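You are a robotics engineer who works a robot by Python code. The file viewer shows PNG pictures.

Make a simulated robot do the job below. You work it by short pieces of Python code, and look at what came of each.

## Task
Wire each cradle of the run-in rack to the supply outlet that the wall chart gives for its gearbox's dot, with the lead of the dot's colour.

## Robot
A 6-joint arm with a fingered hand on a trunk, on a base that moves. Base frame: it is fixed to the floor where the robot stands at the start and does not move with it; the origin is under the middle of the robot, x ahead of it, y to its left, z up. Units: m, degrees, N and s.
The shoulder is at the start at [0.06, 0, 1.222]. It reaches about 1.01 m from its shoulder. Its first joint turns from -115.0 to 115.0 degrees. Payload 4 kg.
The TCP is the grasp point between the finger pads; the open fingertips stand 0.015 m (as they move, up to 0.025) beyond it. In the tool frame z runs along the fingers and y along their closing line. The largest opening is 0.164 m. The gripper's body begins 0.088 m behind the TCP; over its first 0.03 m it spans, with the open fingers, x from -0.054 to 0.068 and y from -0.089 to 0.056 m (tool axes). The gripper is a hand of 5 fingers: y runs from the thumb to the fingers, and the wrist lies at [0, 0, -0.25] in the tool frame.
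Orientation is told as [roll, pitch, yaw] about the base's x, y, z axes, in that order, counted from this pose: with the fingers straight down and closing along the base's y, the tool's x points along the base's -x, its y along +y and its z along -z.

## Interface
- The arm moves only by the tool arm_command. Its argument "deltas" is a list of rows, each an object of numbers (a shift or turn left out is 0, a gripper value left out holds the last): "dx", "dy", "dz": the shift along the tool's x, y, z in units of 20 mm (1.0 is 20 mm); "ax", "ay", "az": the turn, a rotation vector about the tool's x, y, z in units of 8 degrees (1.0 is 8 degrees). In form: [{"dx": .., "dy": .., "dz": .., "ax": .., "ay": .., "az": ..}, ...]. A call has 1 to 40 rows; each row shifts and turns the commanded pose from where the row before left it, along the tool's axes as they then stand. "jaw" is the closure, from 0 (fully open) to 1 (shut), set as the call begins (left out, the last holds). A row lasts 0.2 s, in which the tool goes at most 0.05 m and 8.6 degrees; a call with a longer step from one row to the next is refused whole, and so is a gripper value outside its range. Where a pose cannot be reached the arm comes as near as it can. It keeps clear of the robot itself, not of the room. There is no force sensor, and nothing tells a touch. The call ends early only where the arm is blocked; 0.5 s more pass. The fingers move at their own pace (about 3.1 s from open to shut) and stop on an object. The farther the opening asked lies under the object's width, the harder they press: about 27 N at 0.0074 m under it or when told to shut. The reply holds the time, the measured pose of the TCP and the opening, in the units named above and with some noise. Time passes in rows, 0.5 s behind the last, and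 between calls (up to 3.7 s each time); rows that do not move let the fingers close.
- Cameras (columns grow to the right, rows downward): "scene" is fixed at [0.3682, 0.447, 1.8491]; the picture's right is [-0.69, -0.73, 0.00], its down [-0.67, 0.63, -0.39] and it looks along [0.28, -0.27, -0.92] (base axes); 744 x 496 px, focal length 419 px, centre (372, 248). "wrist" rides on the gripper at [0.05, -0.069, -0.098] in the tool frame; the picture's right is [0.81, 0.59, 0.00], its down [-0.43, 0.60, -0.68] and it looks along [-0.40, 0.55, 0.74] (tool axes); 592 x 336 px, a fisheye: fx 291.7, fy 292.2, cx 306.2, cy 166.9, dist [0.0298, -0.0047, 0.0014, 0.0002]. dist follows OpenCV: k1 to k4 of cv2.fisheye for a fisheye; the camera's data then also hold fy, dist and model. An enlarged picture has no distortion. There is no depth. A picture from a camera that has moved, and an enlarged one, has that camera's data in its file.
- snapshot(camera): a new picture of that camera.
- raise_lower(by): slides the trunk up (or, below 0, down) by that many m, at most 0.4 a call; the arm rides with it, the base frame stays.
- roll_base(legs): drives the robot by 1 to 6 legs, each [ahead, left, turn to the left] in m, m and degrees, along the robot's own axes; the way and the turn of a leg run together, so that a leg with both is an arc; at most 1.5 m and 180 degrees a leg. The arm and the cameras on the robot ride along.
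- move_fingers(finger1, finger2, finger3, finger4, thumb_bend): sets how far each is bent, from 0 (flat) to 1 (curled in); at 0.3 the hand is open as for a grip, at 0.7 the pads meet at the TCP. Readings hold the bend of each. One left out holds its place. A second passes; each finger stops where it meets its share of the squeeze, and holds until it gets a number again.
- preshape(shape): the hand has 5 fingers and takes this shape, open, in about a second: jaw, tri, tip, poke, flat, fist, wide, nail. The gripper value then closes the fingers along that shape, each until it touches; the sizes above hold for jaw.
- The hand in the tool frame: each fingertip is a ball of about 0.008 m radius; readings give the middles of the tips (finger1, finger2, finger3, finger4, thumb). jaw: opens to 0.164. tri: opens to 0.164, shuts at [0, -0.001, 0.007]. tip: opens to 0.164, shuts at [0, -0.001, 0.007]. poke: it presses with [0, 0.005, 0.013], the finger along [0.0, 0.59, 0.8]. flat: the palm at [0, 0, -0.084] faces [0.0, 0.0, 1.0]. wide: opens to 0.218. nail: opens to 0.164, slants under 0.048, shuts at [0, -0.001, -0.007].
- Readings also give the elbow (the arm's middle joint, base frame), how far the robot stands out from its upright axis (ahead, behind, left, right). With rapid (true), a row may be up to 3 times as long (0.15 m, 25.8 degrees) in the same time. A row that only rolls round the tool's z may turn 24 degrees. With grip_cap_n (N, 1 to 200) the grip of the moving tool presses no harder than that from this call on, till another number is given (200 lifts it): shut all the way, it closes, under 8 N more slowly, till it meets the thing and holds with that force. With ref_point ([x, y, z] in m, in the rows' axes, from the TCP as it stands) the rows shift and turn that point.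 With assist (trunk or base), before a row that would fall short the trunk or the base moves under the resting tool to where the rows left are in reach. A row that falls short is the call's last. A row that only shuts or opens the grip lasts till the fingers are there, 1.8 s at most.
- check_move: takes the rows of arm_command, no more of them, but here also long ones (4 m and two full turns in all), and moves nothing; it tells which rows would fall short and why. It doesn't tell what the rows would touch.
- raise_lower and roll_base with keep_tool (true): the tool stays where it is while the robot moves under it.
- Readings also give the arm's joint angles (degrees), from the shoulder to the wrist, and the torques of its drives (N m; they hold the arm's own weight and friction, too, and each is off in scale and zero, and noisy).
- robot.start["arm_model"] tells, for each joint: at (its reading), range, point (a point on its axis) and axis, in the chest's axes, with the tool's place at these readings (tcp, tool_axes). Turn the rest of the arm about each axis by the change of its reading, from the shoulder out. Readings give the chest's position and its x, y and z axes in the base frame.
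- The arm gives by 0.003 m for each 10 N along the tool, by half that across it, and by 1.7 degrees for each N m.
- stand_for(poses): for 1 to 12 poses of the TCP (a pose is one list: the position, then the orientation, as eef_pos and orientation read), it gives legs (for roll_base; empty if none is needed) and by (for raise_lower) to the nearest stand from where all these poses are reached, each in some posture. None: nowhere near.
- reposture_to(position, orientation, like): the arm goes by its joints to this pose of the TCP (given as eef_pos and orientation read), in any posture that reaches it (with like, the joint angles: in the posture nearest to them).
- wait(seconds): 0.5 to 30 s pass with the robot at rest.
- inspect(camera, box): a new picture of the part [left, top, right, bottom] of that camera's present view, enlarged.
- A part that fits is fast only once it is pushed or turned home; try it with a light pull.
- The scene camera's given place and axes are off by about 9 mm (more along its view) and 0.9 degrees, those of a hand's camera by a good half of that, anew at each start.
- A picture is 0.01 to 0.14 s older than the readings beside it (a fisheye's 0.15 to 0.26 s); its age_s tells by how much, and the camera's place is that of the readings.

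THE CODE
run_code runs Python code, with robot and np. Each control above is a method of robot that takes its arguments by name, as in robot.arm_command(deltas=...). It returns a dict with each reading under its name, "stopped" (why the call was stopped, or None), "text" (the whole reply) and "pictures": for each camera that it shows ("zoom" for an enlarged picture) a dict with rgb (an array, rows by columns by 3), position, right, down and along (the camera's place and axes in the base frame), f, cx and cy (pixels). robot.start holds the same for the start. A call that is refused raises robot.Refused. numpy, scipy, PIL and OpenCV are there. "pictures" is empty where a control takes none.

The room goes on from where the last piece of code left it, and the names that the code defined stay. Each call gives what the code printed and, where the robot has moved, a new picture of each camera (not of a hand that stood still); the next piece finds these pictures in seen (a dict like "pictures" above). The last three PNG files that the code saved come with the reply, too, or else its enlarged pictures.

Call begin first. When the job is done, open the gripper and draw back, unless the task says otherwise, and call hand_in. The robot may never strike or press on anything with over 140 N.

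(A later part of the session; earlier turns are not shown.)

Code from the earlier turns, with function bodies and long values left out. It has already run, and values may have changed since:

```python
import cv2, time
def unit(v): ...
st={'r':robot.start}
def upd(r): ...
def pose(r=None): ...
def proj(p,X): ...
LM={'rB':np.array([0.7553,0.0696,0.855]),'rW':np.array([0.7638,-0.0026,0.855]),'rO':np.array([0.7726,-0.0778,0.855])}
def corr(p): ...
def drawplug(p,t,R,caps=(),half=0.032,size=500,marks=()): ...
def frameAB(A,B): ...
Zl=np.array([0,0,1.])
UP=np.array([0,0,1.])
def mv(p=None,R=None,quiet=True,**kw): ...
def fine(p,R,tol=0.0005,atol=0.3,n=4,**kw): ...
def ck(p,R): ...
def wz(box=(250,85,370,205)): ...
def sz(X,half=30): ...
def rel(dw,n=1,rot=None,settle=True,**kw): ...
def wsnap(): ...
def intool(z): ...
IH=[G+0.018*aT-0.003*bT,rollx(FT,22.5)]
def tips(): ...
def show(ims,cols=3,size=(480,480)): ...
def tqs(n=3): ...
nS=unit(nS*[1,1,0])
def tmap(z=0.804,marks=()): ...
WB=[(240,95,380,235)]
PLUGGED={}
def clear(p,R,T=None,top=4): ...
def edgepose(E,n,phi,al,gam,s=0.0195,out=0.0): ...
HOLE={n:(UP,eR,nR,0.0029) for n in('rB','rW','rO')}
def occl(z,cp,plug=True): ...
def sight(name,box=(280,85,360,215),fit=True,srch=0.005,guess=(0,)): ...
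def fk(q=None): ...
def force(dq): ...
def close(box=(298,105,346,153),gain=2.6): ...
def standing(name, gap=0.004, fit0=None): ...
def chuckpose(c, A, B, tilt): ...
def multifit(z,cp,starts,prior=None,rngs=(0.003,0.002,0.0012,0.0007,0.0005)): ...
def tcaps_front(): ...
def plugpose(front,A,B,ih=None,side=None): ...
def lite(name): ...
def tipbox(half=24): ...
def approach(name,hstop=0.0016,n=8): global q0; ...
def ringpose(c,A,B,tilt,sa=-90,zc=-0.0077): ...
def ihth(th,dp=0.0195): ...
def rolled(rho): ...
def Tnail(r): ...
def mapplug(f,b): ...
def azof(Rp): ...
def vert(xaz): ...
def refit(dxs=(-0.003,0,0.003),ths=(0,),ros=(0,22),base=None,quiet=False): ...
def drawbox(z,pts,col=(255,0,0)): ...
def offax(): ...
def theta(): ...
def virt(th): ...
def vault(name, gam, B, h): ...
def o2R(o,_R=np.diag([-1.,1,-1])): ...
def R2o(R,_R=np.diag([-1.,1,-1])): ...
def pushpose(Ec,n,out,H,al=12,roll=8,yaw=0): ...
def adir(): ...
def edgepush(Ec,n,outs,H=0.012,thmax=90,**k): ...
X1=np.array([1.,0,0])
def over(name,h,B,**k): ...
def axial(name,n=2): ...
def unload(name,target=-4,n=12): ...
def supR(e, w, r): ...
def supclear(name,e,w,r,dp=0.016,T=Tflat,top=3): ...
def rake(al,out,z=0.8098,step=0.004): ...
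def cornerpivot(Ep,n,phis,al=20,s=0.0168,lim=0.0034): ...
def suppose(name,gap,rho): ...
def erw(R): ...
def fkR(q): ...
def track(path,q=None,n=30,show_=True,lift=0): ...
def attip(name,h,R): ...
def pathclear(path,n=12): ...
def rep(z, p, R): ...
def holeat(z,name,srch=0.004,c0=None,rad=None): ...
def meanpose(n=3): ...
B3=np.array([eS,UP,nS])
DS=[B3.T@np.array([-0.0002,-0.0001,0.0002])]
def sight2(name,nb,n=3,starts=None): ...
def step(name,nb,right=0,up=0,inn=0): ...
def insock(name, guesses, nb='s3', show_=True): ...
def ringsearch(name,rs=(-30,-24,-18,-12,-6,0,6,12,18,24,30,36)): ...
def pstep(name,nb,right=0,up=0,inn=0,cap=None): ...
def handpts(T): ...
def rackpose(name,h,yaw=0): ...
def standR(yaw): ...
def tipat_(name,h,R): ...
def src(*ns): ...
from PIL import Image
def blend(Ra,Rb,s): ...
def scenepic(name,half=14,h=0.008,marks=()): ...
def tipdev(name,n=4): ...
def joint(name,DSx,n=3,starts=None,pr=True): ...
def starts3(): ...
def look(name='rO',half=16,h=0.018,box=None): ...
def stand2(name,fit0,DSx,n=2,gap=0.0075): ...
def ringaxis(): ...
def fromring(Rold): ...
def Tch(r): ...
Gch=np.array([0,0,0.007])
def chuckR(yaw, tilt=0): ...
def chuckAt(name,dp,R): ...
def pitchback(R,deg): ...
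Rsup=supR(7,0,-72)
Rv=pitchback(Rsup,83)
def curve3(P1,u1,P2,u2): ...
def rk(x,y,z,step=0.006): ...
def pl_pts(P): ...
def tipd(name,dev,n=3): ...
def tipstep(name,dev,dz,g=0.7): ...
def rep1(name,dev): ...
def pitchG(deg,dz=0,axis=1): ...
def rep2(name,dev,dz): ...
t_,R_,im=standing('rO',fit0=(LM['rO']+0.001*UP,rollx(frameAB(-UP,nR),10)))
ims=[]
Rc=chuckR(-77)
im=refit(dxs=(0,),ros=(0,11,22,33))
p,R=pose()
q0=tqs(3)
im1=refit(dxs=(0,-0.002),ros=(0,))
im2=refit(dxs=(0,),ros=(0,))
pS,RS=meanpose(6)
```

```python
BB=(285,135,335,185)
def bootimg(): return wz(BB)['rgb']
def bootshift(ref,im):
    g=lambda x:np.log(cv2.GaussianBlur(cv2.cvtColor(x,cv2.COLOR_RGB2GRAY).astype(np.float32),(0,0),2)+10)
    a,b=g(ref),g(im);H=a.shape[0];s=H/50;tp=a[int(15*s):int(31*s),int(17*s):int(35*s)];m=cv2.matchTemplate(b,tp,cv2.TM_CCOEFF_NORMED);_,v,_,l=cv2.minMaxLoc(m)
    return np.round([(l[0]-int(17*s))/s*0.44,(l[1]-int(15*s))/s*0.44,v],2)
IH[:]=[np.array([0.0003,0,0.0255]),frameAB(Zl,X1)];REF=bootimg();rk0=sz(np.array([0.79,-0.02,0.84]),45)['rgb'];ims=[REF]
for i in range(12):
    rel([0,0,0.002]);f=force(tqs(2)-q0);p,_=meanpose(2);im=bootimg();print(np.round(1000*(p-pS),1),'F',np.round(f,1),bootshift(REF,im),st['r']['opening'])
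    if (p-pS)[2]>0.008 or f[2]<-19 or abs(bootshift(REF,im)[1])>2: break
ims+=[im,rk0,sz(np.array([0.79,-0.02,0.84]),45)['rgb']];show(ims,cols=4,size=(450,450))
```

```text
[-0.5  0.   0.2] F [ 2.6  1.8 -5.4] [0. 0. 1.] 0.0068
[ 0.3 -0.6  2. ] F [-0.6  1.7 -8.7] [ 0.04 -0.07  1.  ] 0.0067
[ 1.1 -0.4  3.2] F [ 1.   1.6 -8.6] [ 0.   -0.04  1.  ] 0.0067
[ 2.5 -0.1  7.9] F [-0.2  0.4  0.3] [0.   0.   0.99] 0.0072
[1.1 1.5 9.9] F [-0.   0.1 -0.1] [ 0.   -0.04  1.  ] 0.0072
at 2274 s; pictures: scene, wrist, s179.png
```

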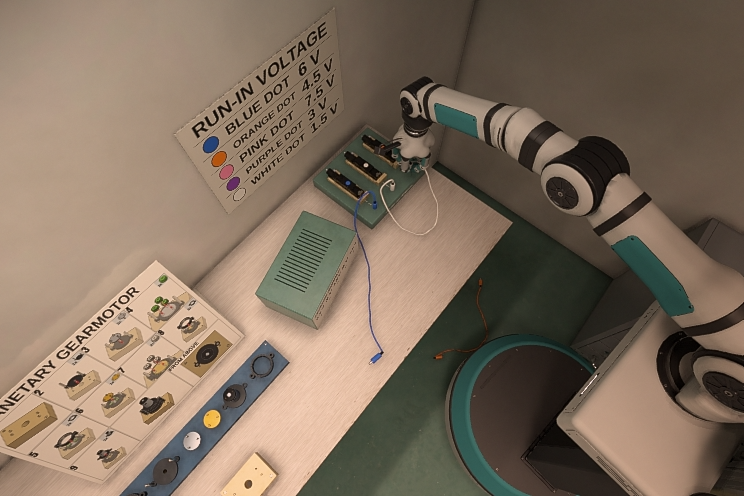

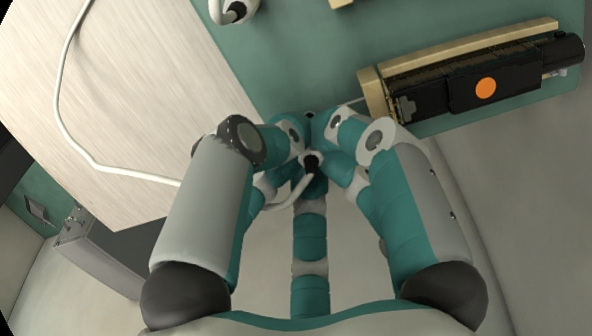

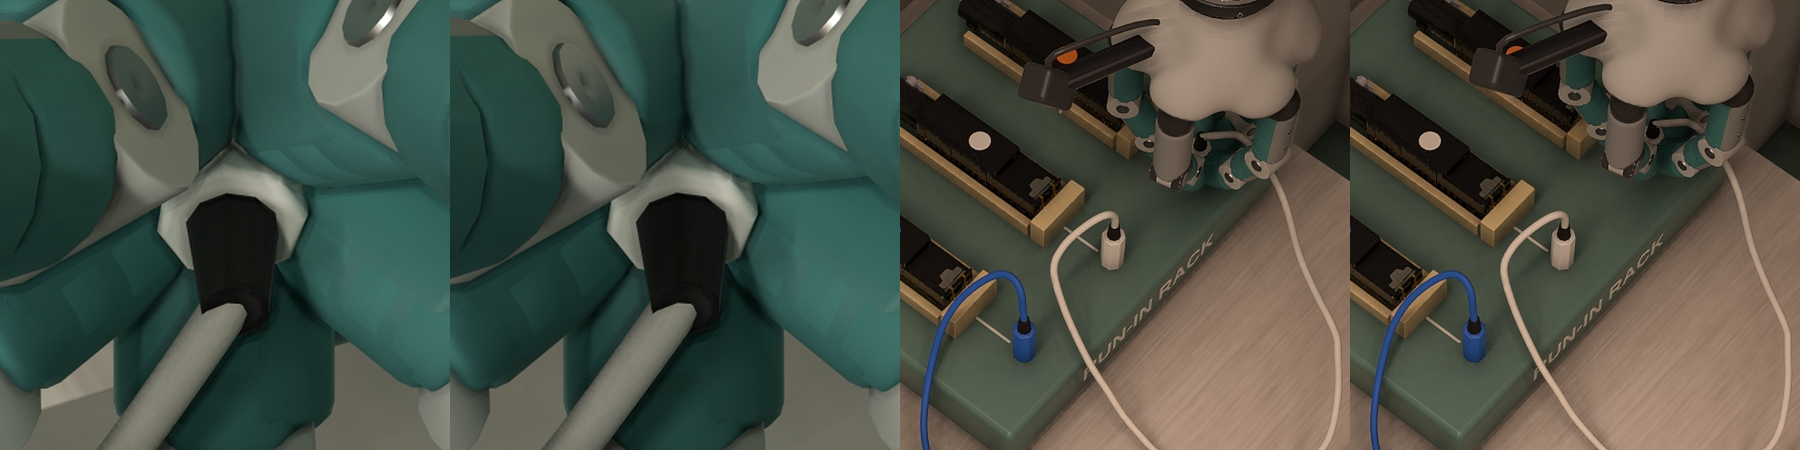

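```python
HB=(290,75,330,135)
def holetool(name,n=3,srch=0.005,bias=None):
    nn=HOLE[name][0];p,R=meanpose(n);Hc=LM[name];X=R.T@(Hc-p);z0=intool(wsnap());u=proj(z0,X)
    z=rep(intool(wz((int(u[0])-20,int(u[1])-20,int(u[0])+20,int(u[1])+20))),p,R);c,s,im=holeat(z,name,srch=srch)
    o=np.array(z['position']);d=unit(c-o);c2=o+d*((Hc-o)@nn)/(d@nn);return R.T@(c2-p),X,s,im,p,R
ims=[]
for dz in (0.002,0.006,0.008):
    rel([0,0,dz],2);h,X,s,im,p,R=holetool('rO');ims.append(im)
    print('seen',np.round(1000*h,1),'kin',np.round(1000*X,1),'%.2f'%s,'moved (tool)',np.round(1000*R.T@(p-pS),1))
show(ims)
```

```text
seen [ 1.9 -0.8 38.5] kin [-0.7  1.1 38.5] 0.66 moved (tool) [  2.3   0.2 -12.1]
seen [ 1.9 -0.3 44.9] kin [ 1.4  0.5 44.9] 0.70 moved (tool) [  0.2   0.8 -18.5]
seen [ 1.7 -0.3 53.7] kin [ 1.5 -0.2 53.7] 0.70 moved (tool) [  0.1   1.5 -27.3]
at 2282 s; pictures: scene, wrist, s180.png
```

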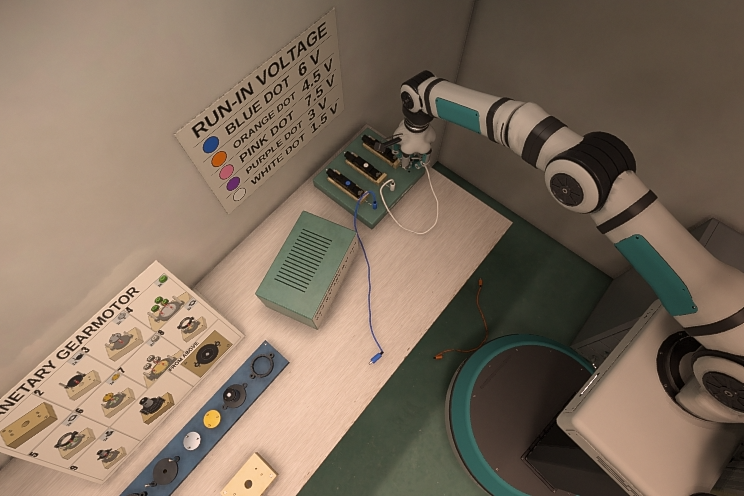

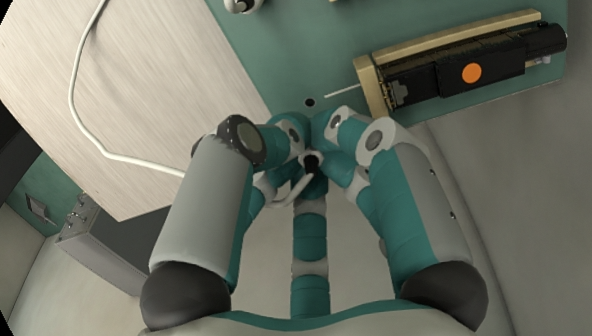

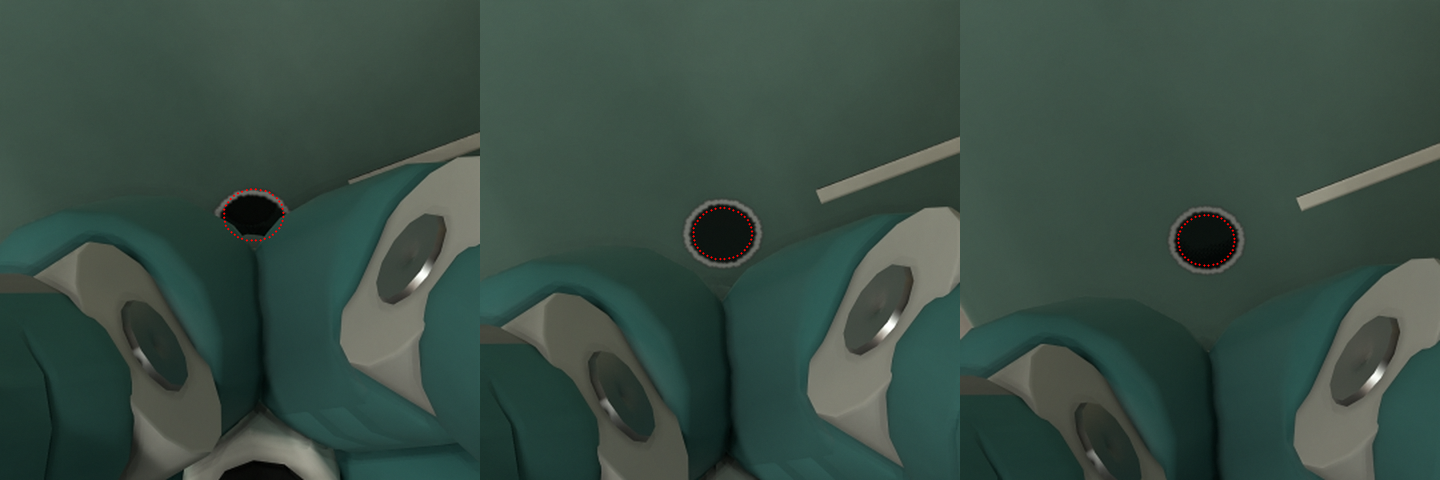

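```python
HT=np.array([0.0015,0.0])
rel([0,0,0.05],3)
sh=np.array(st['r']['chest position'])+[0.0588,0,0];dirS=-nS
Pm=np.r_[sh[:2]+0.575*dirS[:2],0.985];print(Pm)
path=[(np.array([0.72,-0.04,0.985]),chuckR(-80)),(np.array([0.63,0.10,0.985]),Rv),(Pm,Rv)]
print(pathclear(path));track(path)
for P in path: mv(*P,step=0.015,ang=4)
upd(robot.wait(seconds=0.5));print(bootshift(REF,bootimg()))
r=upd(robot.raise_lower(by=-0.14,keep_tool=True));print(r['stopped'],r['joint angles'],r['chest position'],r['eef_pos'])
Pn=Pm+[0,0,-0.03]
print(ck(Pn,Rsup))
```

```text
[0.592  0.2244 0.985 ]
[('f1-cradlerO', 64.5), ('f1-plugrW', 106.5), ('f1-supply', 99.1)]
[ 3. 50. 72. -0. 58. 70.]  wrist range [-0. 58. 64.] [ 0. 66. 70.] err 0.0
[-10.  38.  94.  -0.  48.  95.]  wrist range [-0. 48. 70.] [-0. 58. 95.] err 0.0
[-23.  38.  94.  -0.  48. 108.]  wrist range [-0. 48. 95.] [ -0.  48. 108.] err 0.0
[ 0.04 -0.04  0.98]
None [-22.6, 27.3, 0.0, 88.8, -0.1, 63.9, 107.8] [0.0017, 0.002, 1.0821] [0.5948, 0.223, 0.9842]
every row is in reach
at 2294 s; pictures: scene, wrist, 4068_zoom.png
```

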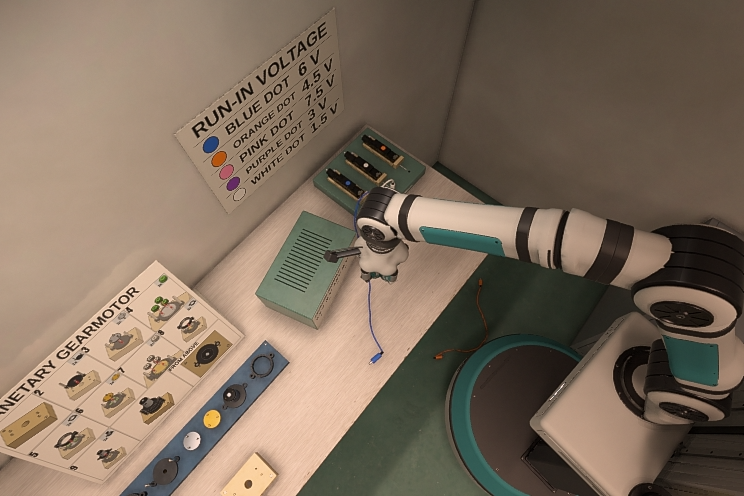

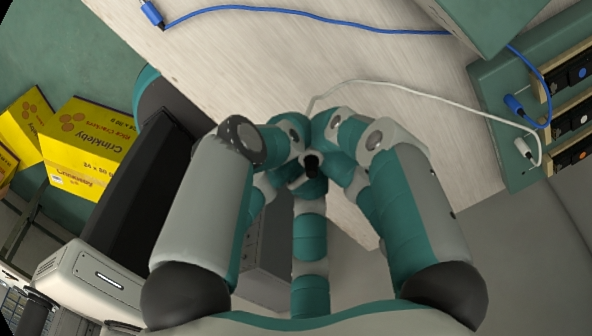

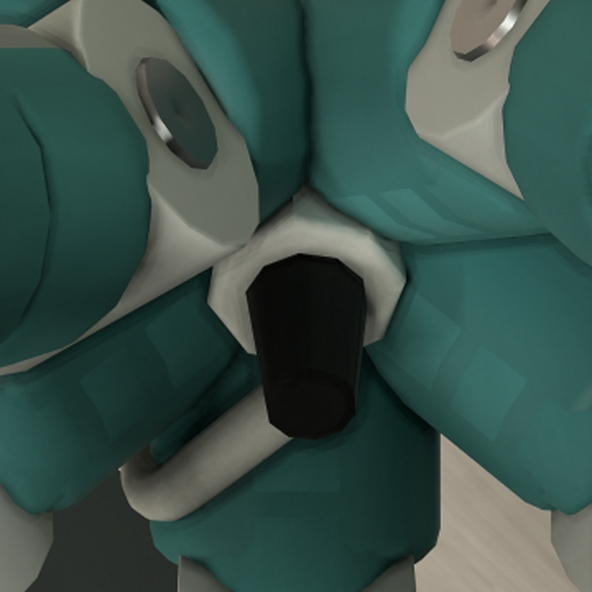

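```python
for k,deg in enumerate((68,53,41,29,15,0)):
    r=mv(Pm+[0,0,-0.005*(k+1)],pitchback(Rsup,deg),ang=3);print(deg,r['joint angles'],r['stopped'],r['chest position'][2])
    if r['stopped'] or abs(r['joint angles'][4])>40: break
upd(robot.wait(seconds=0.5));print(bootshift(REF,bootimg()))
for nm in ('s1.5',): track([chuckAt(nm,0.065,Rsup),chuckAt(nm,0.019,Rsup)])
```

```text
68 [-22.7, 18.4, 0.0, 103.8, 0.2, 42.8, 107.8] None 1.0821
53 [-22.8, 12.2, 0.0, 117.4, 0.0, 20.1, 108.0] None 1.0823
41 [-22.7, 10.5, 0.0, 126.1, -0.8, 1.2, 108.8] None 1.0823
29 [-22.5, 11.3, 0.0, 133.4, -1.8, -18.7, 109.3] None 1.0823
15 [-22.6, 17.5, 0.0, 138.4, -0.6, -44.0, 108.2] None 1.0823
0 [-22.9, 28.5, 0.0, 139.0, 0.1, -70.4, 108.1] None 1.0823
[ 0.04 -0.11  0.81]
[-41.  49. 124.  19. -77. 106.]  wrist range [  0. -77. 106.] [ 19. -70. 108.] err 0.0
[-39.  51. 117.  17. -72. 105.]  wrist range [ 17. -77. 105.] [ 19. -72. 106.] err 0.0
at 2303 s; pictures: scene, wrist, 4079_zoom.png
```

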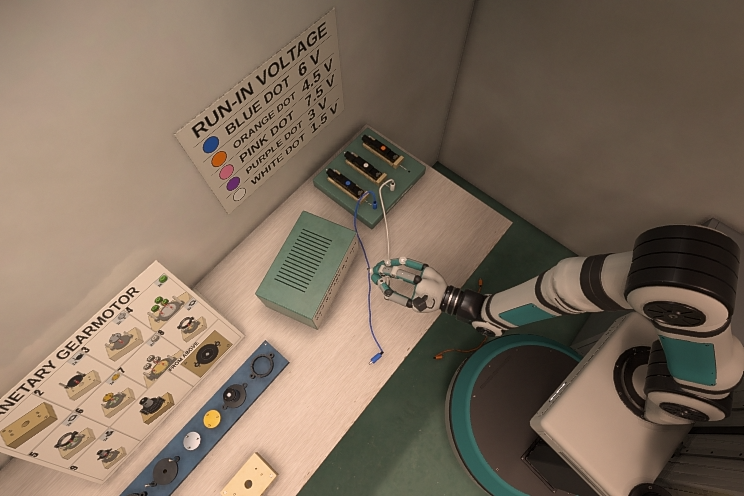

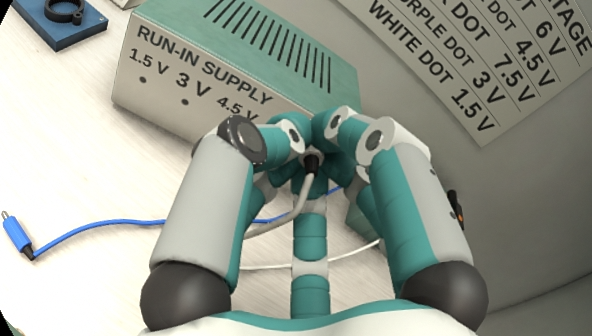

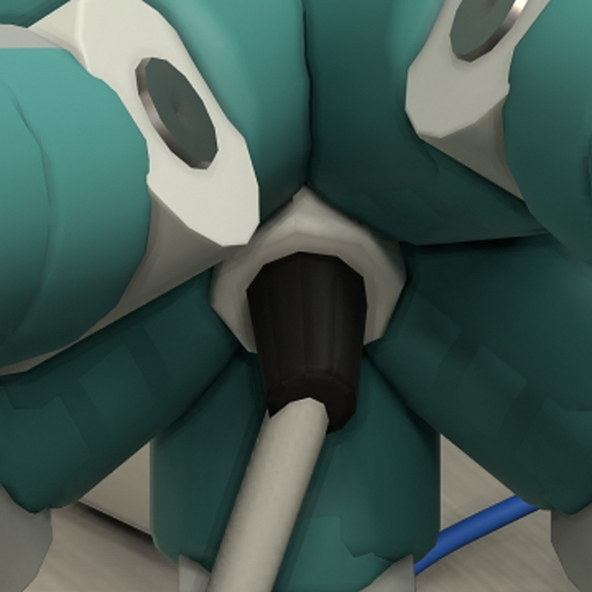

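```python
Rsup=supR(5.5,0,-72);TIP=np.array([HT[0],HT[1],0.0345])
def tipto(name,h,R,up=0): return LM[name]+h*nS+up*UP-R@TIP,R
path=[tipto('s1.5',0.04,supR(7,0,-72),0.06),tipto('s1.5',0.03,Rsup,0.015),tipto('s1.5',0.025,Rsup,0.002)]
print(pathclear(path));track(path+[tipto('s1.5',-0.009,Rsup)]);print(clear(*tipto('s1.5',-0.009,Rsup,-0.003)))
mv(*path[0],step=0.015,ang=3);mv(*path[1],step=0.008);q0=tqs(2);mv(*path[2],step=0.004);print(np.round(force(tqs(2)-q0),1),st['r']['joint angles'],bootshift(REF,bootimg()))
h,X,s,im,p,R=holetool('s1.5');print('seen',np.round(1000*h,1),'kin',np.round(1000*X,1),'%.2f'%s)
show([im,wz((200,20,420,240))['rgb'],sz(LM['s1.5']+0.03*nS,40)['rgb']],size=(560,560))
```

```text
[('f1-supply', 57.3), ('f3k-table', 20.5), ('f3k-table', 7.5)]
[-41.  39. 129.  19. -71. 104.]  wrist range [  0. -72. 104.] [ 19. -70. 108.] err 0.0
[-41.  48. 124.  19. -77. 106.]  wrist range [ 19. -77. 104.] [ 19. -71. 106.] err 0.0
[-41.  50. 122.  18. -77. 106.]  wrist range [ 18. -77. 106.] [ 19. -77. 106.] err 0.0
[-39.  52. 117.  17. -74. 105.]  wrist range [ 17. -77. 105.] [ 18. -74. 106.] err 0.0
[('f3k-table', 2.5), ('f4k-table', 2.5), ('palm-table', 3.5), ('f3-table', 7.3)]
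[ 0.5  0.3 -0.2] [-40.4, 50.4, 0.0, 122.1, 17.6, -77.3, 106.0] [ 0.04 -0.15  0.86]
seen [ 4.1 -0.5 57.6] kin [ 2.1 -0.2 57.8] 0.70
at 2312 s; pictures: scene, wrist, s181.png
```

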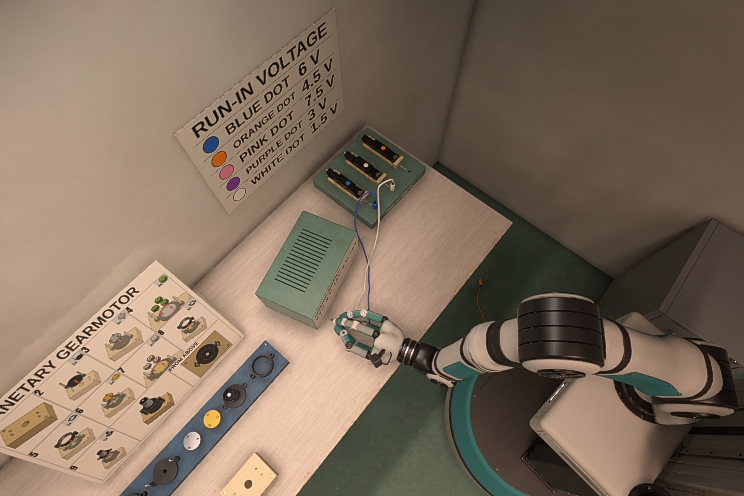

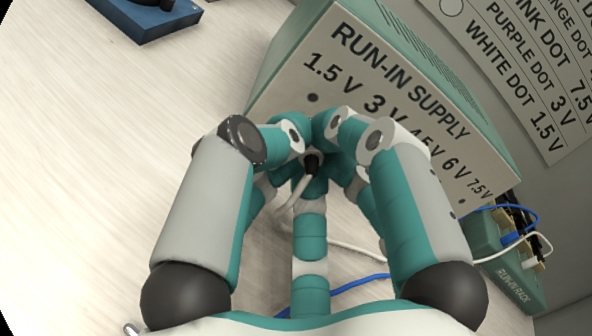

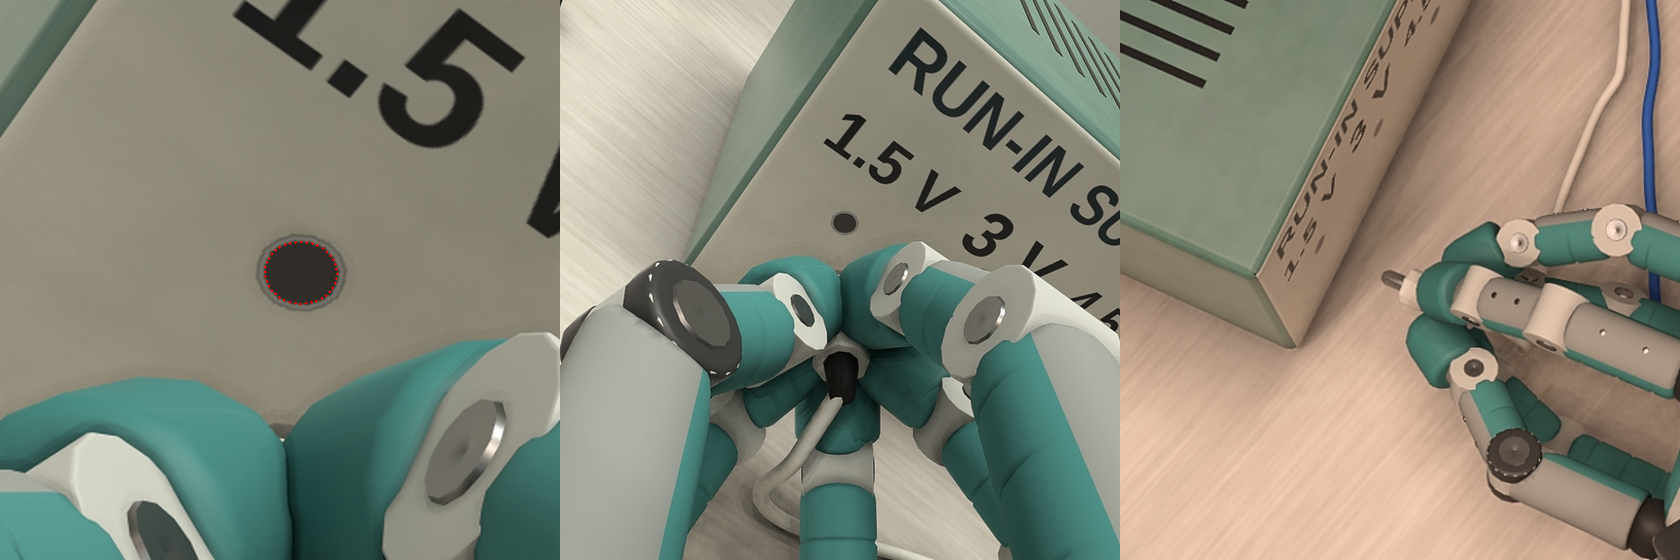

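```python
def aim(name,n=3):
    h,X,s,im,p,R=holetool(name,n=n,srch=0.004);d=B3@(R@(h-TIP));print('hole from tip: right %.1f up %.1f out %.1f'%tuple(1000*d),'| kin',np.round(1000*B3@(R@(X-TIP)),1),'%.2f'%s,clear(p,R,top=2));return d,im,p,R
def scenetip(name,p,R):
    z=dict(corr(sz(LM[name]+0.008*nS,14)));z['position']=np.array(z['position'])-DS[0];c,s,_=holeat(z,name,srch=0.003);z['position']=z['position']-(c-LM[name])
    return drawplug(z,p+R@(TIP-0.009*Zl),R@frameAB(Zl,X1),[],half=0.025,marks=[LM[name]]),z['rgb']
ims=[]
d,im,p,R=aim('s1.5')
for h_ in (0.012,0.007,0.0045):
    rel(B3.T@np.array([0.8*d[0],0.8*d[1],d[2]+h_]),2);d,im,p,R=aim('s1.5');ims.append(im)
ims+=list(scenetip('s1.5',p,R));show(ims,size=(500,500))
```

```text
hole from tip: right 0.4 up 0.4 out -23.2 | kin [ -0.   -1.7 -23.2] 0.70 [('f3k-table', 7.3), ('f4k-table', 7.5)]
hole from tip: right 0.7 up -0.4 out -14.3 | kin [ -0.3  -0.7 -14.3] 0.70 [('f3k-table', 6.3), ('f4k-table', 6.5)]
hole from tip: right -0.3 up -0.7 out -6.9 | kin [-1.4 -1.4 -6.9] 0.68 [('f3k-table', 7.0), ('f4k-table', 7.2)]
hole from tip: right -1.2 up 1.0 out -3.5 | kin [-0.6 -0.  -3.5] 0.69 [('f3k-table', 5.6), ('f4k-table', 5.8)]
at 2322 s; pictures: scene, wrist, s182.png
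```

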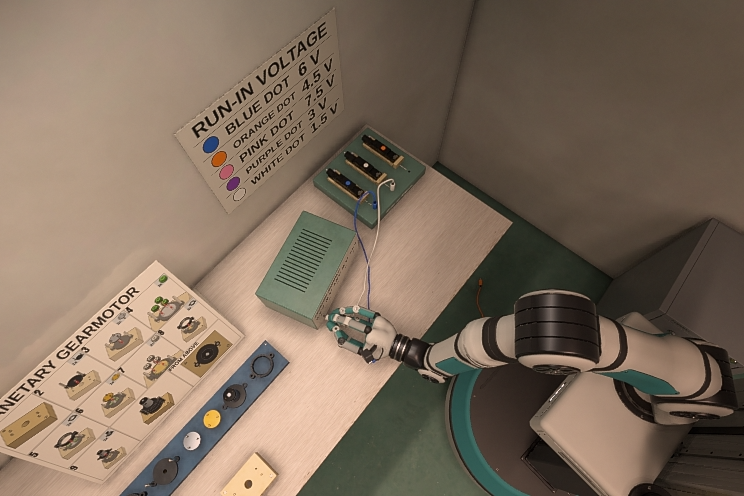

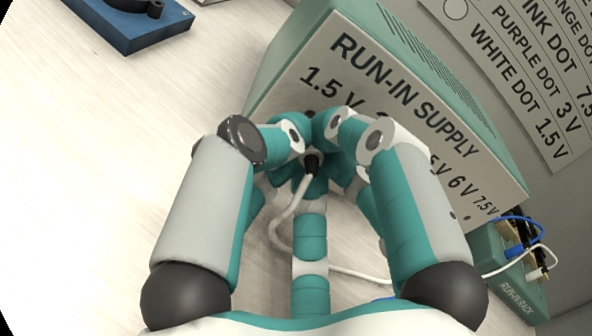

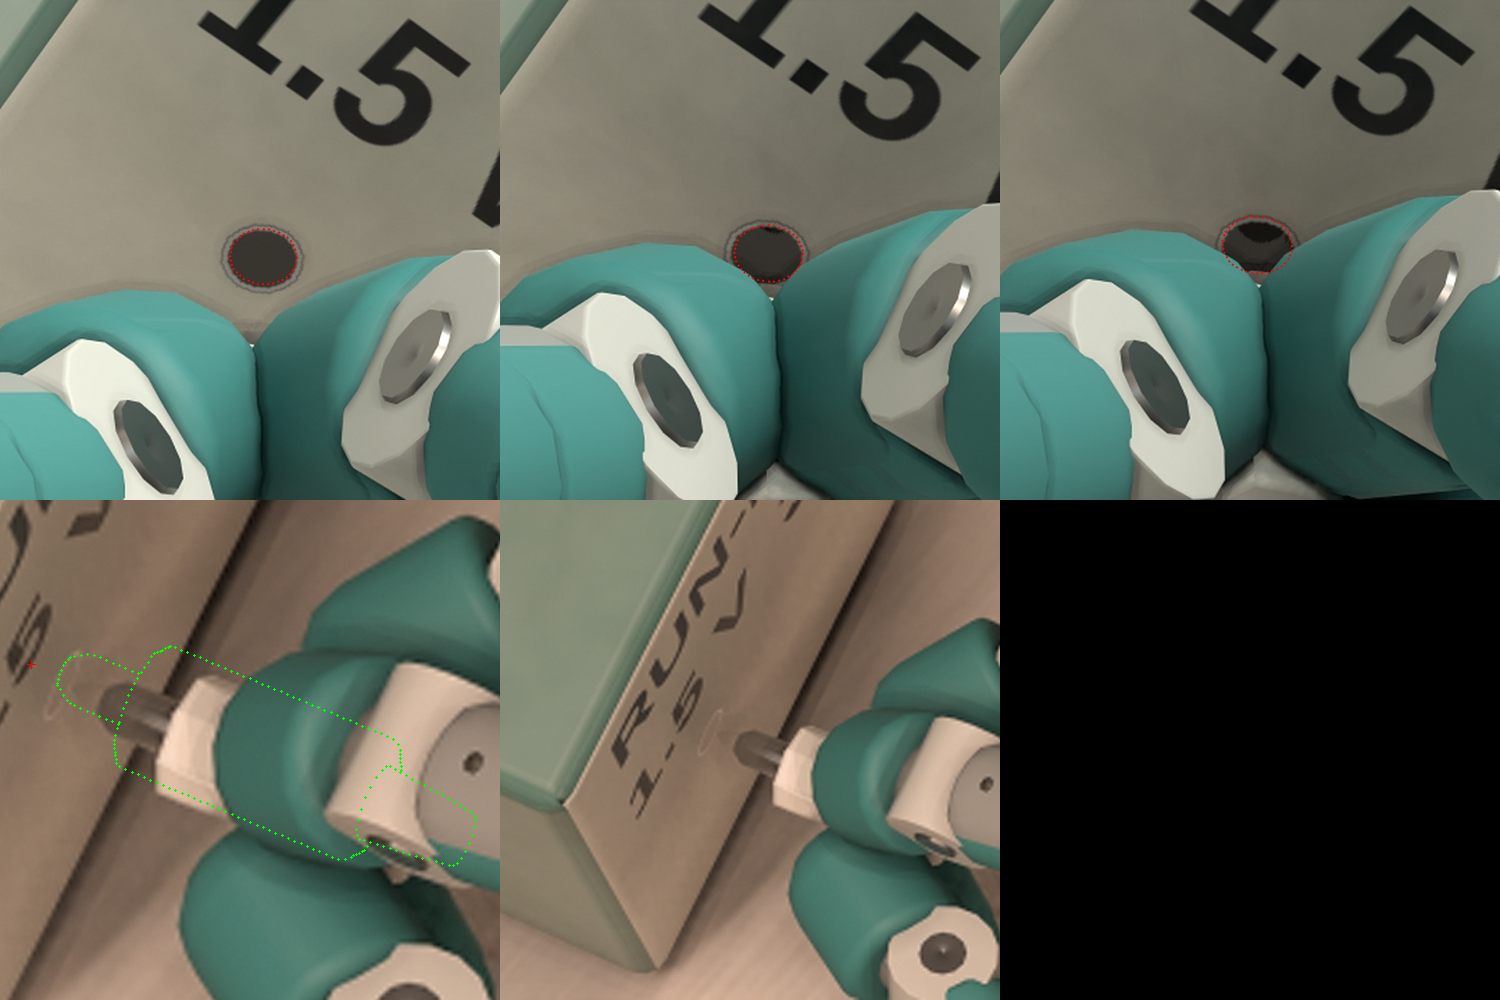

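```python
def sstep(name,right=0,up=0,inn=0):
    if right or up or inn: rel(B3.T@np.array([right,up,-inn])/1000)
    p,R=meanpose(3);f=B3@force(tqs(2)-q0);d=B3@(p+R@TIP-LM[name]);g=B3@(p+R@np.array([HT[0],HT[1],0.007])-LM[name])
    print('tip',np.round(1000*d,1),'grip',np.round(1000*g[:2],1),'F r/u/o',np.round(f,1),'boot',bootshift(REF,bootimg()),clear(p,R,top=1));return d,g,f,sz(LM[name]+0.010*nS,12)['rgb']
q0=tqs(4);ims=[]
for i in range(5):
    d,g,f,im=sstep('s1.5',-0.3 if i==0 else 0,0,1.6);ims.append(im)
    if f[2]>3.5: break
show(ims,cols=5,size=(360,360))
```

```text
tip [ 1.2 -0.1  3. ] grip [1.3 2.6] F r/u/o [-0.   0.   1.3] boot [ 0.04 -0.15  0.86] [('f3k-table', 5.5)]
tip [0.1 1.5 0.5] grip [0.2 4.2] F r/u/o [-0.   0.   0.8] boot [ 0.04 -0.15  0.86] [('f3k-table', 7.1)]
tip [ 0.9  0.7 -0.2] grip [1.  3.3] F r/u/o [-1.   2.3  0.9] boot [0.04 0.04 0.86] [('f3k-table', 6.2)]
tip [ 0.6  0.7 -1.6] grip [0.7 3.3] F r/u/o [0.2 2.  1.6] boot [0.04 0.04 0.86] [('f3k-table', 6.2)]
tip [ 1.   0.8 -1.9] grip [1.  3.4] F r/u/o [0.9 2.1 4.3] boot [0.04 0.04 0.86] [('f3k-table', 6.3)]
at 2342 s; pictures: scene, wrist, s183.png
```

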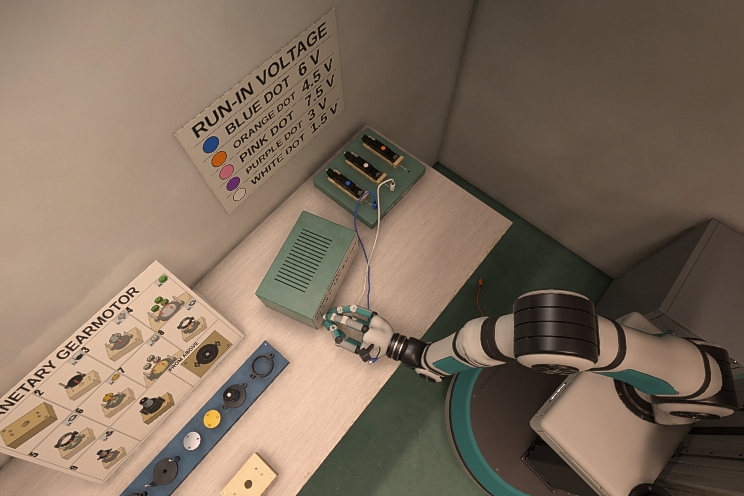

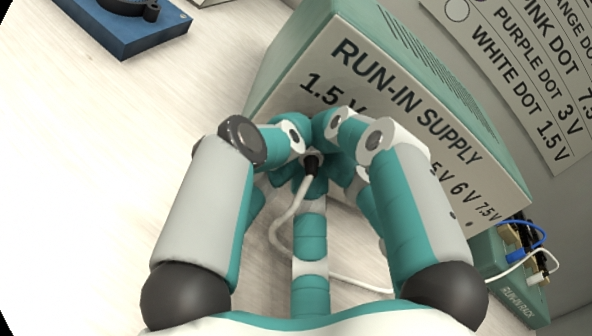

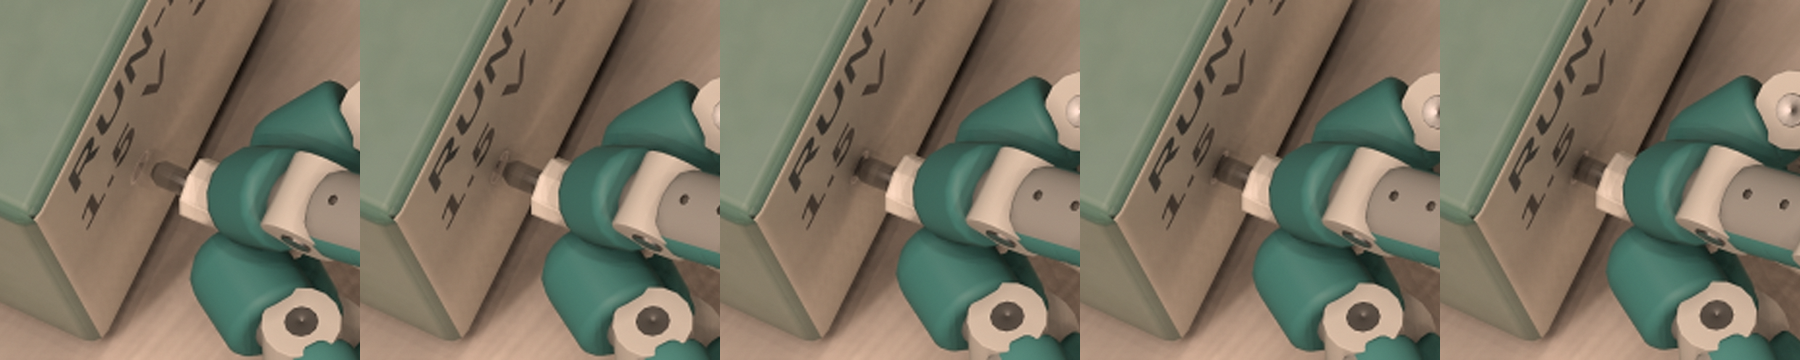

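```python
ims=[]
for i in range(9):
    d,g,f,im=sstep('s1.5',0,-0.35 if f[1]<4.5 else 0,1.5);ims.append(im)
    if f[2]>18 or (d[2]<-0.007 and f[2]>14): break
show(ims[-5:],cols=5,size=(360,360));tips()
```

```text
tip [ 0.4  0.8 -4. ] grip [0.5 3.4] F r/u/o [0.6 2.2 5.7] boot [0.04 0.07 0.86] [('f3k-table', 6.3)]
tip [ 0.5  1.4 -3.5] grip [0.5 4. ] F r/u/o [1.2 3.7 7.2] boot [0.04 0.07 0.86] [('f3k-table', 6.8)]
tip [ 0.7  0.1 -4.9] grip [0.8 2.7] F r/u/o [0.3 3.3 9.7] boot [0.   0.11 0.86] [('f3k-table', 5.7)]
tip [ 0.7 -0.3 -5.5] grip [0.7 2.3] F r/u/o [ 0.7  4.9 10.5] boot [-0.04  0.19  0.85] [('f3k-table', 5.2)]
tip [-0.4 -0.8 -7.7] grip [-0.3  1.8] F r/u/o [ 0.1  4.9 10.3] boot [-0.04  0.19  0.85] [('f3k-table', 4.7)]
tip [-0.2 -0.7 -9. ] grip [-0.2  1.9] F r/u/o [ 0.7  5.1 10.4] boot [-0.07  0.15  0.85] [('f3k-table', 4.6)]
tip [ 1.5 -0.7 -8.4] grip [1.6 1.9] F r/u/o [ 1.4  5.  13. ] boot [-0.11  0.22  0.85] [('f3k-table', 4.6)]
tip [ 1.5 -0.6 -8.5] grip [1.6 2. ] F r/u/o [ 0.4  3.9 14.1] boot [-0.11  0.26  0.85] [('f3k-table', 4.8)]
bend [0.69, 0.69, 0.69, 0.7, 0.68] [[11.1, -3.0, 6.0], [5.7, 9.0, 5.8], [-5.2, 8.6, 6.7], [-9.6, -2.7, 4.7], [-0.3, -10.8, 5.5]]
at 2370 s; pictures: scene, wrist, s184.png
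```

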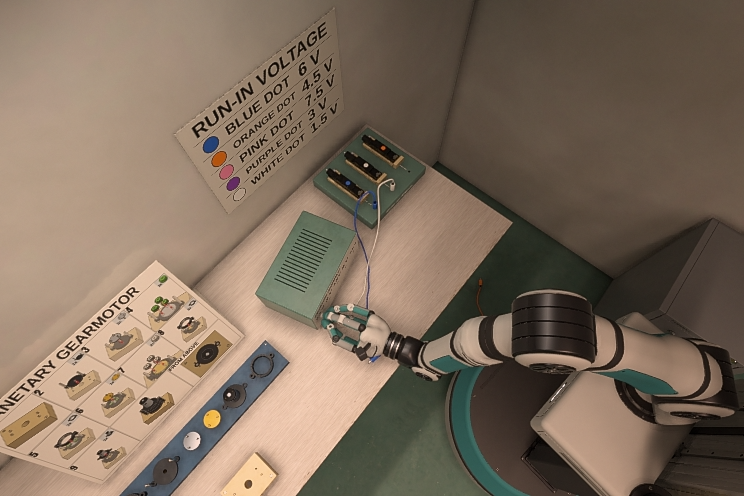

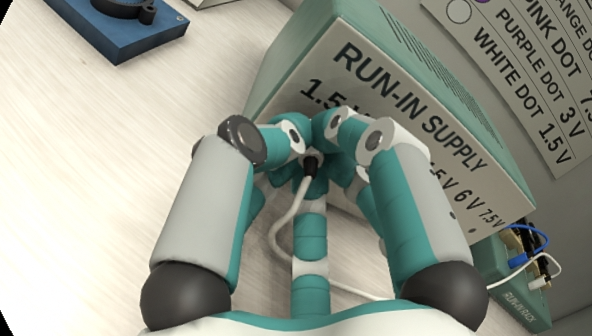

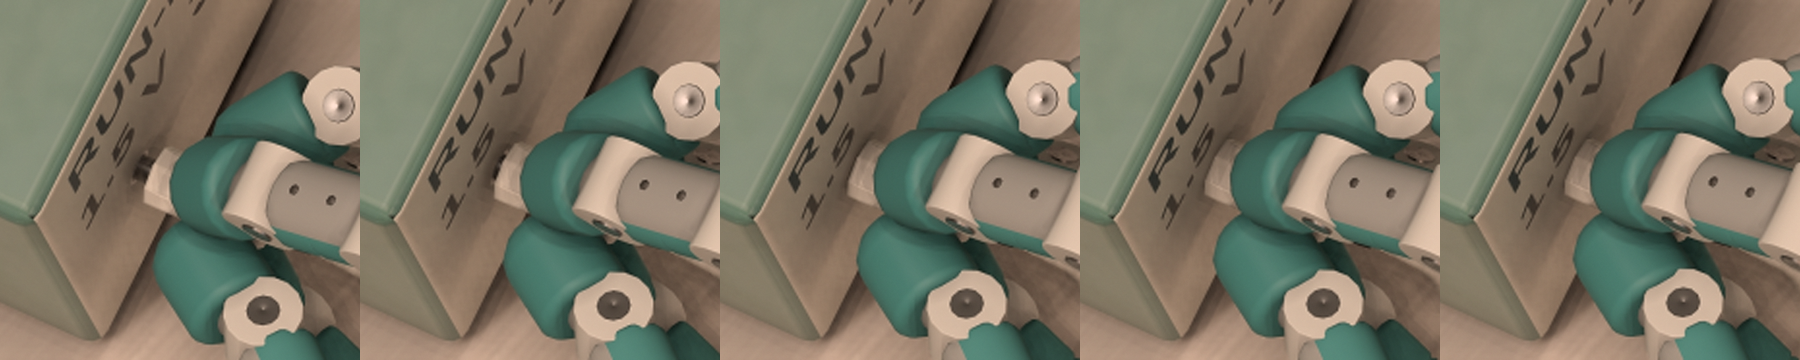

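```python
d,g,f,im=sstep('s1.5',0,0,1.5);ims=[im]
f=unload('s1.5',target=-3.5);d,g,f,im=sstep('s1.5');ims.append(im)
rel(-0.001*nS);upd(robot.arm_command(deltas=[{}]*5,jaw=0.87,grip_cap_n=200));d,g,f,im=sstep('s1.5');ims.append(im)
rel(0.006*nS+0.003*UP,2);upd(robot.arm_command(deltas=[{}]*4,jaw=0.81));print(clear(*pose(),top=2))
rel(0.012*nS+0.006*UP,3);upd(robot.arm_command(deltas=[{}]*4,jaw=0.76));print(clear(*pose(),top=2));ims.append(wz((210,70,410,270))['rgb'])
rel(0.02*nS+0.012*UP,4);print(np.round(B3@force(tqs(2)-q0),1),st['r']['joint angles']);ims+=[wz((210,70,410,270))['rgb'],sz(LM['s1.5']+0.03*nS,30)['rgb']]
show(ims)
```

```text
tip [ 1.4 -1.  -8.8] grip [1.5 1.5] F r/u/o [ 1.6  5.  18.6] boot [-0.15  0.48  0.84] [('f3k-table', 4.4)]
   pos 25.6 F n 19.0 e1 1.7 e2 5.0 0.007
   pos 25.9 F n 9.7 e1 -0.1 e2 3.0 0.007
   pos 26.3 F n 1.4 e1 -2.5 e2 0.4 0.0069
   pos 26.6 F n -2.6 e1 -1.1 e2 0.4 0.0069
   pos 25.3 F n -5.1 e1 -1.4 e2 -0.2 0.0069
tip [ 0.6  0.6 -9.2] grip [0.7 3.2] F r/u/o [-1.4 -0.1 -5.1] boot [-0.07  0.11  0.85] [('f3k-table', 6.0)]
tip [-0.  -0.7 -8.6] grip [0.1 1.9] F r/u/o [0.1 0.  0.9] boot [ 0.26 -0.74  0.84] [('f3k-table', 2.1)]
[('f3k-table', 4.2), ('f4k-table', 4.4)]
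[('f3k-table', 8.8), ('f4k-table', 8.9)]
[ 0.  -0.1 -0.7] [-40.6, 46.9, 0.0, 124.7, 18.0, -76.5, 105.6]
at 2399 s; pictures: scene, wrist, s185.png
```

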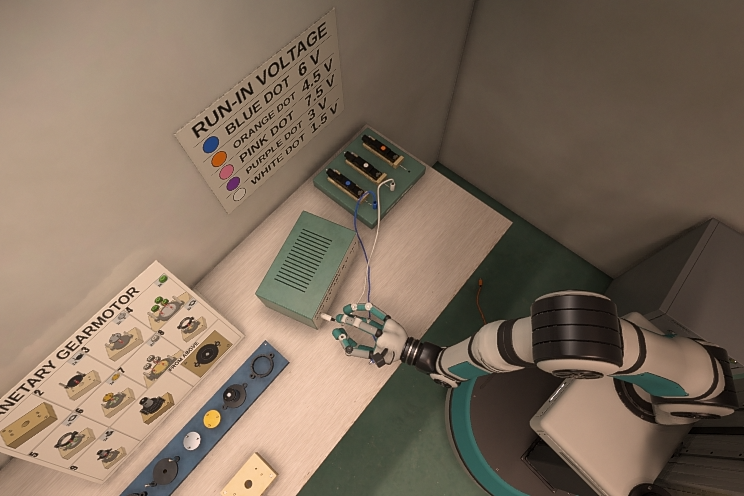

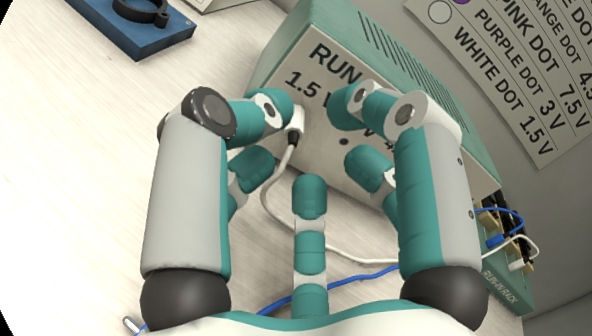

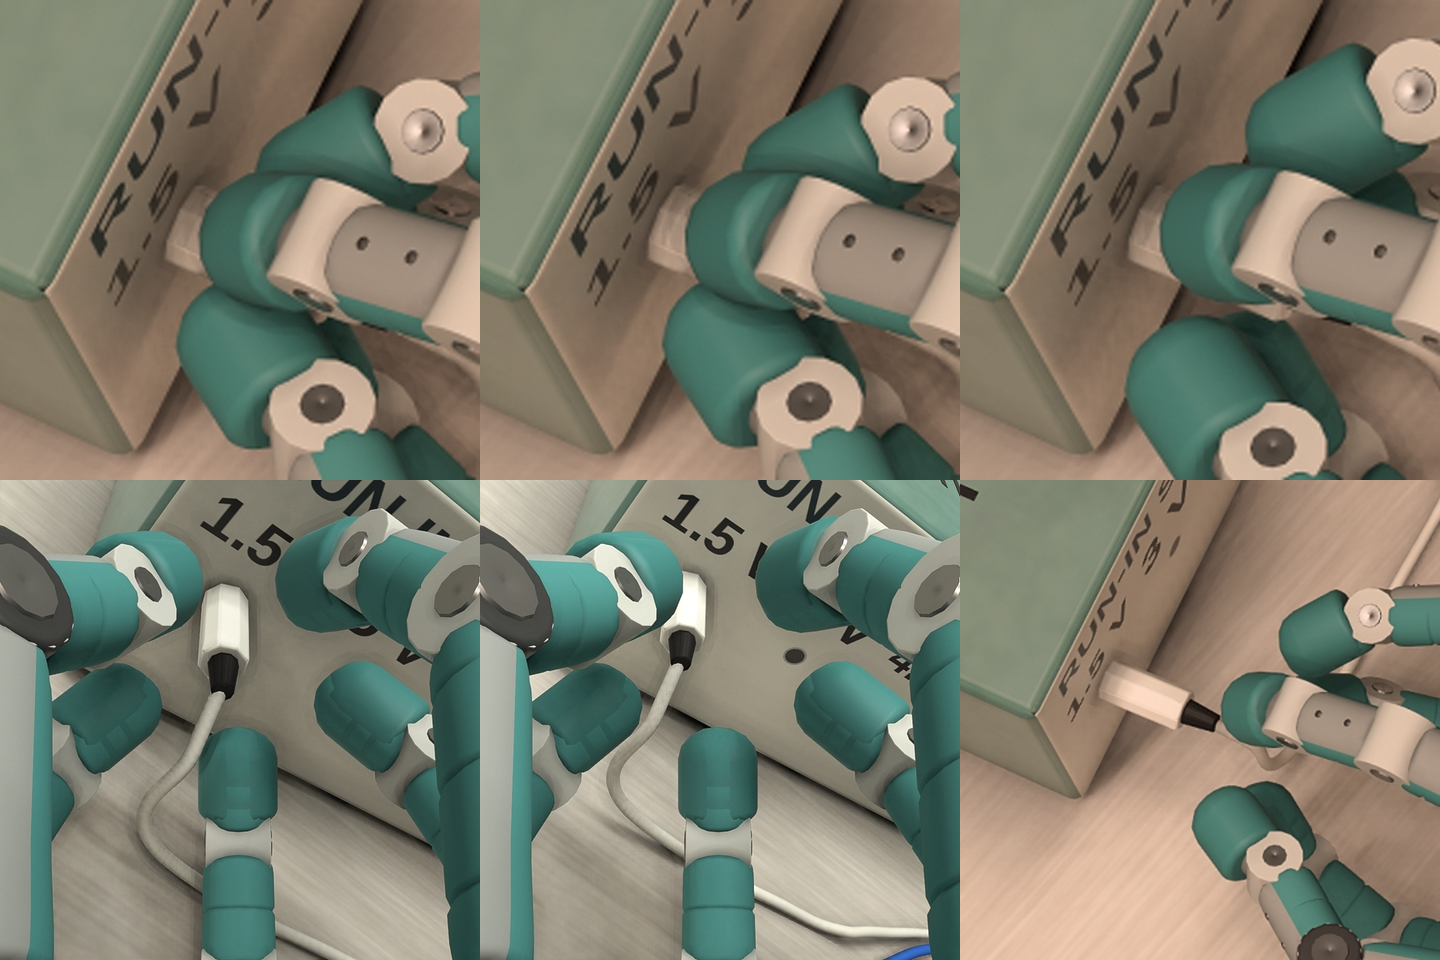

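```python
PLUGGED['s1.5']=(LM['s1.5'].copy(),nS.copy());print(PLUGGED.keys())
def leave():
    rel(0.01*nS+0.05*UP,4);mv(Pm+[0,0,-0.03],supR(7,0,-72),step=0.02,ang=3)
    for k,deg in enumerate((15,29,41,53,68,83)):
        r=mv(Pm+[0,0,-0.03+0.005*(k+1)],pitchback(supR(7,0,-72),deg),ang=3)
        if r['stopped'] or abs(r['joint angles'][4])>40: print('check',deg,r['joint angles']);return
    r=upd(robot.raise_lower(by=1.2211-st['r']['chest position'][2],keep_tool=True));print(r['stopped'],r['joint angles'],r['chest position'])
leave()
mv(np.array([0.58,-0.02,1.0]),vert(90));upd(robot.preshape(shape='nail'));upd(robot.arm_command(deltas=[{}]*10,jaw=0.7,grip_cap_n=200));upd(robot.wait(seconds=1));tips()
tmap();z=robot.inspect(camera='scene',box=[300,160,440,340])['pictures']['zoom'];Image.fromarray(z['rgb']).save('sz.png')
```

```text
dict_keys(['rB', 'rW', 's1.5'])
None [-22.8, 37.8, 0.0, 93.6, 0.3, 48.6, 107.7] [0.002, 0.002, 1.2211]
bend [0.0, 0.62, 0.62, 0.0, 0.52] [[112.9, -37.2, -10.3], [19.0, 25.8, -7.2], [-19.2, 26.0, -7.4], [-113.1, -37.6, -10.8], [-0.5, -32.7, -7.5]]
at 2423 s; pictures: scene, wrist, s186.png, sz.png
```

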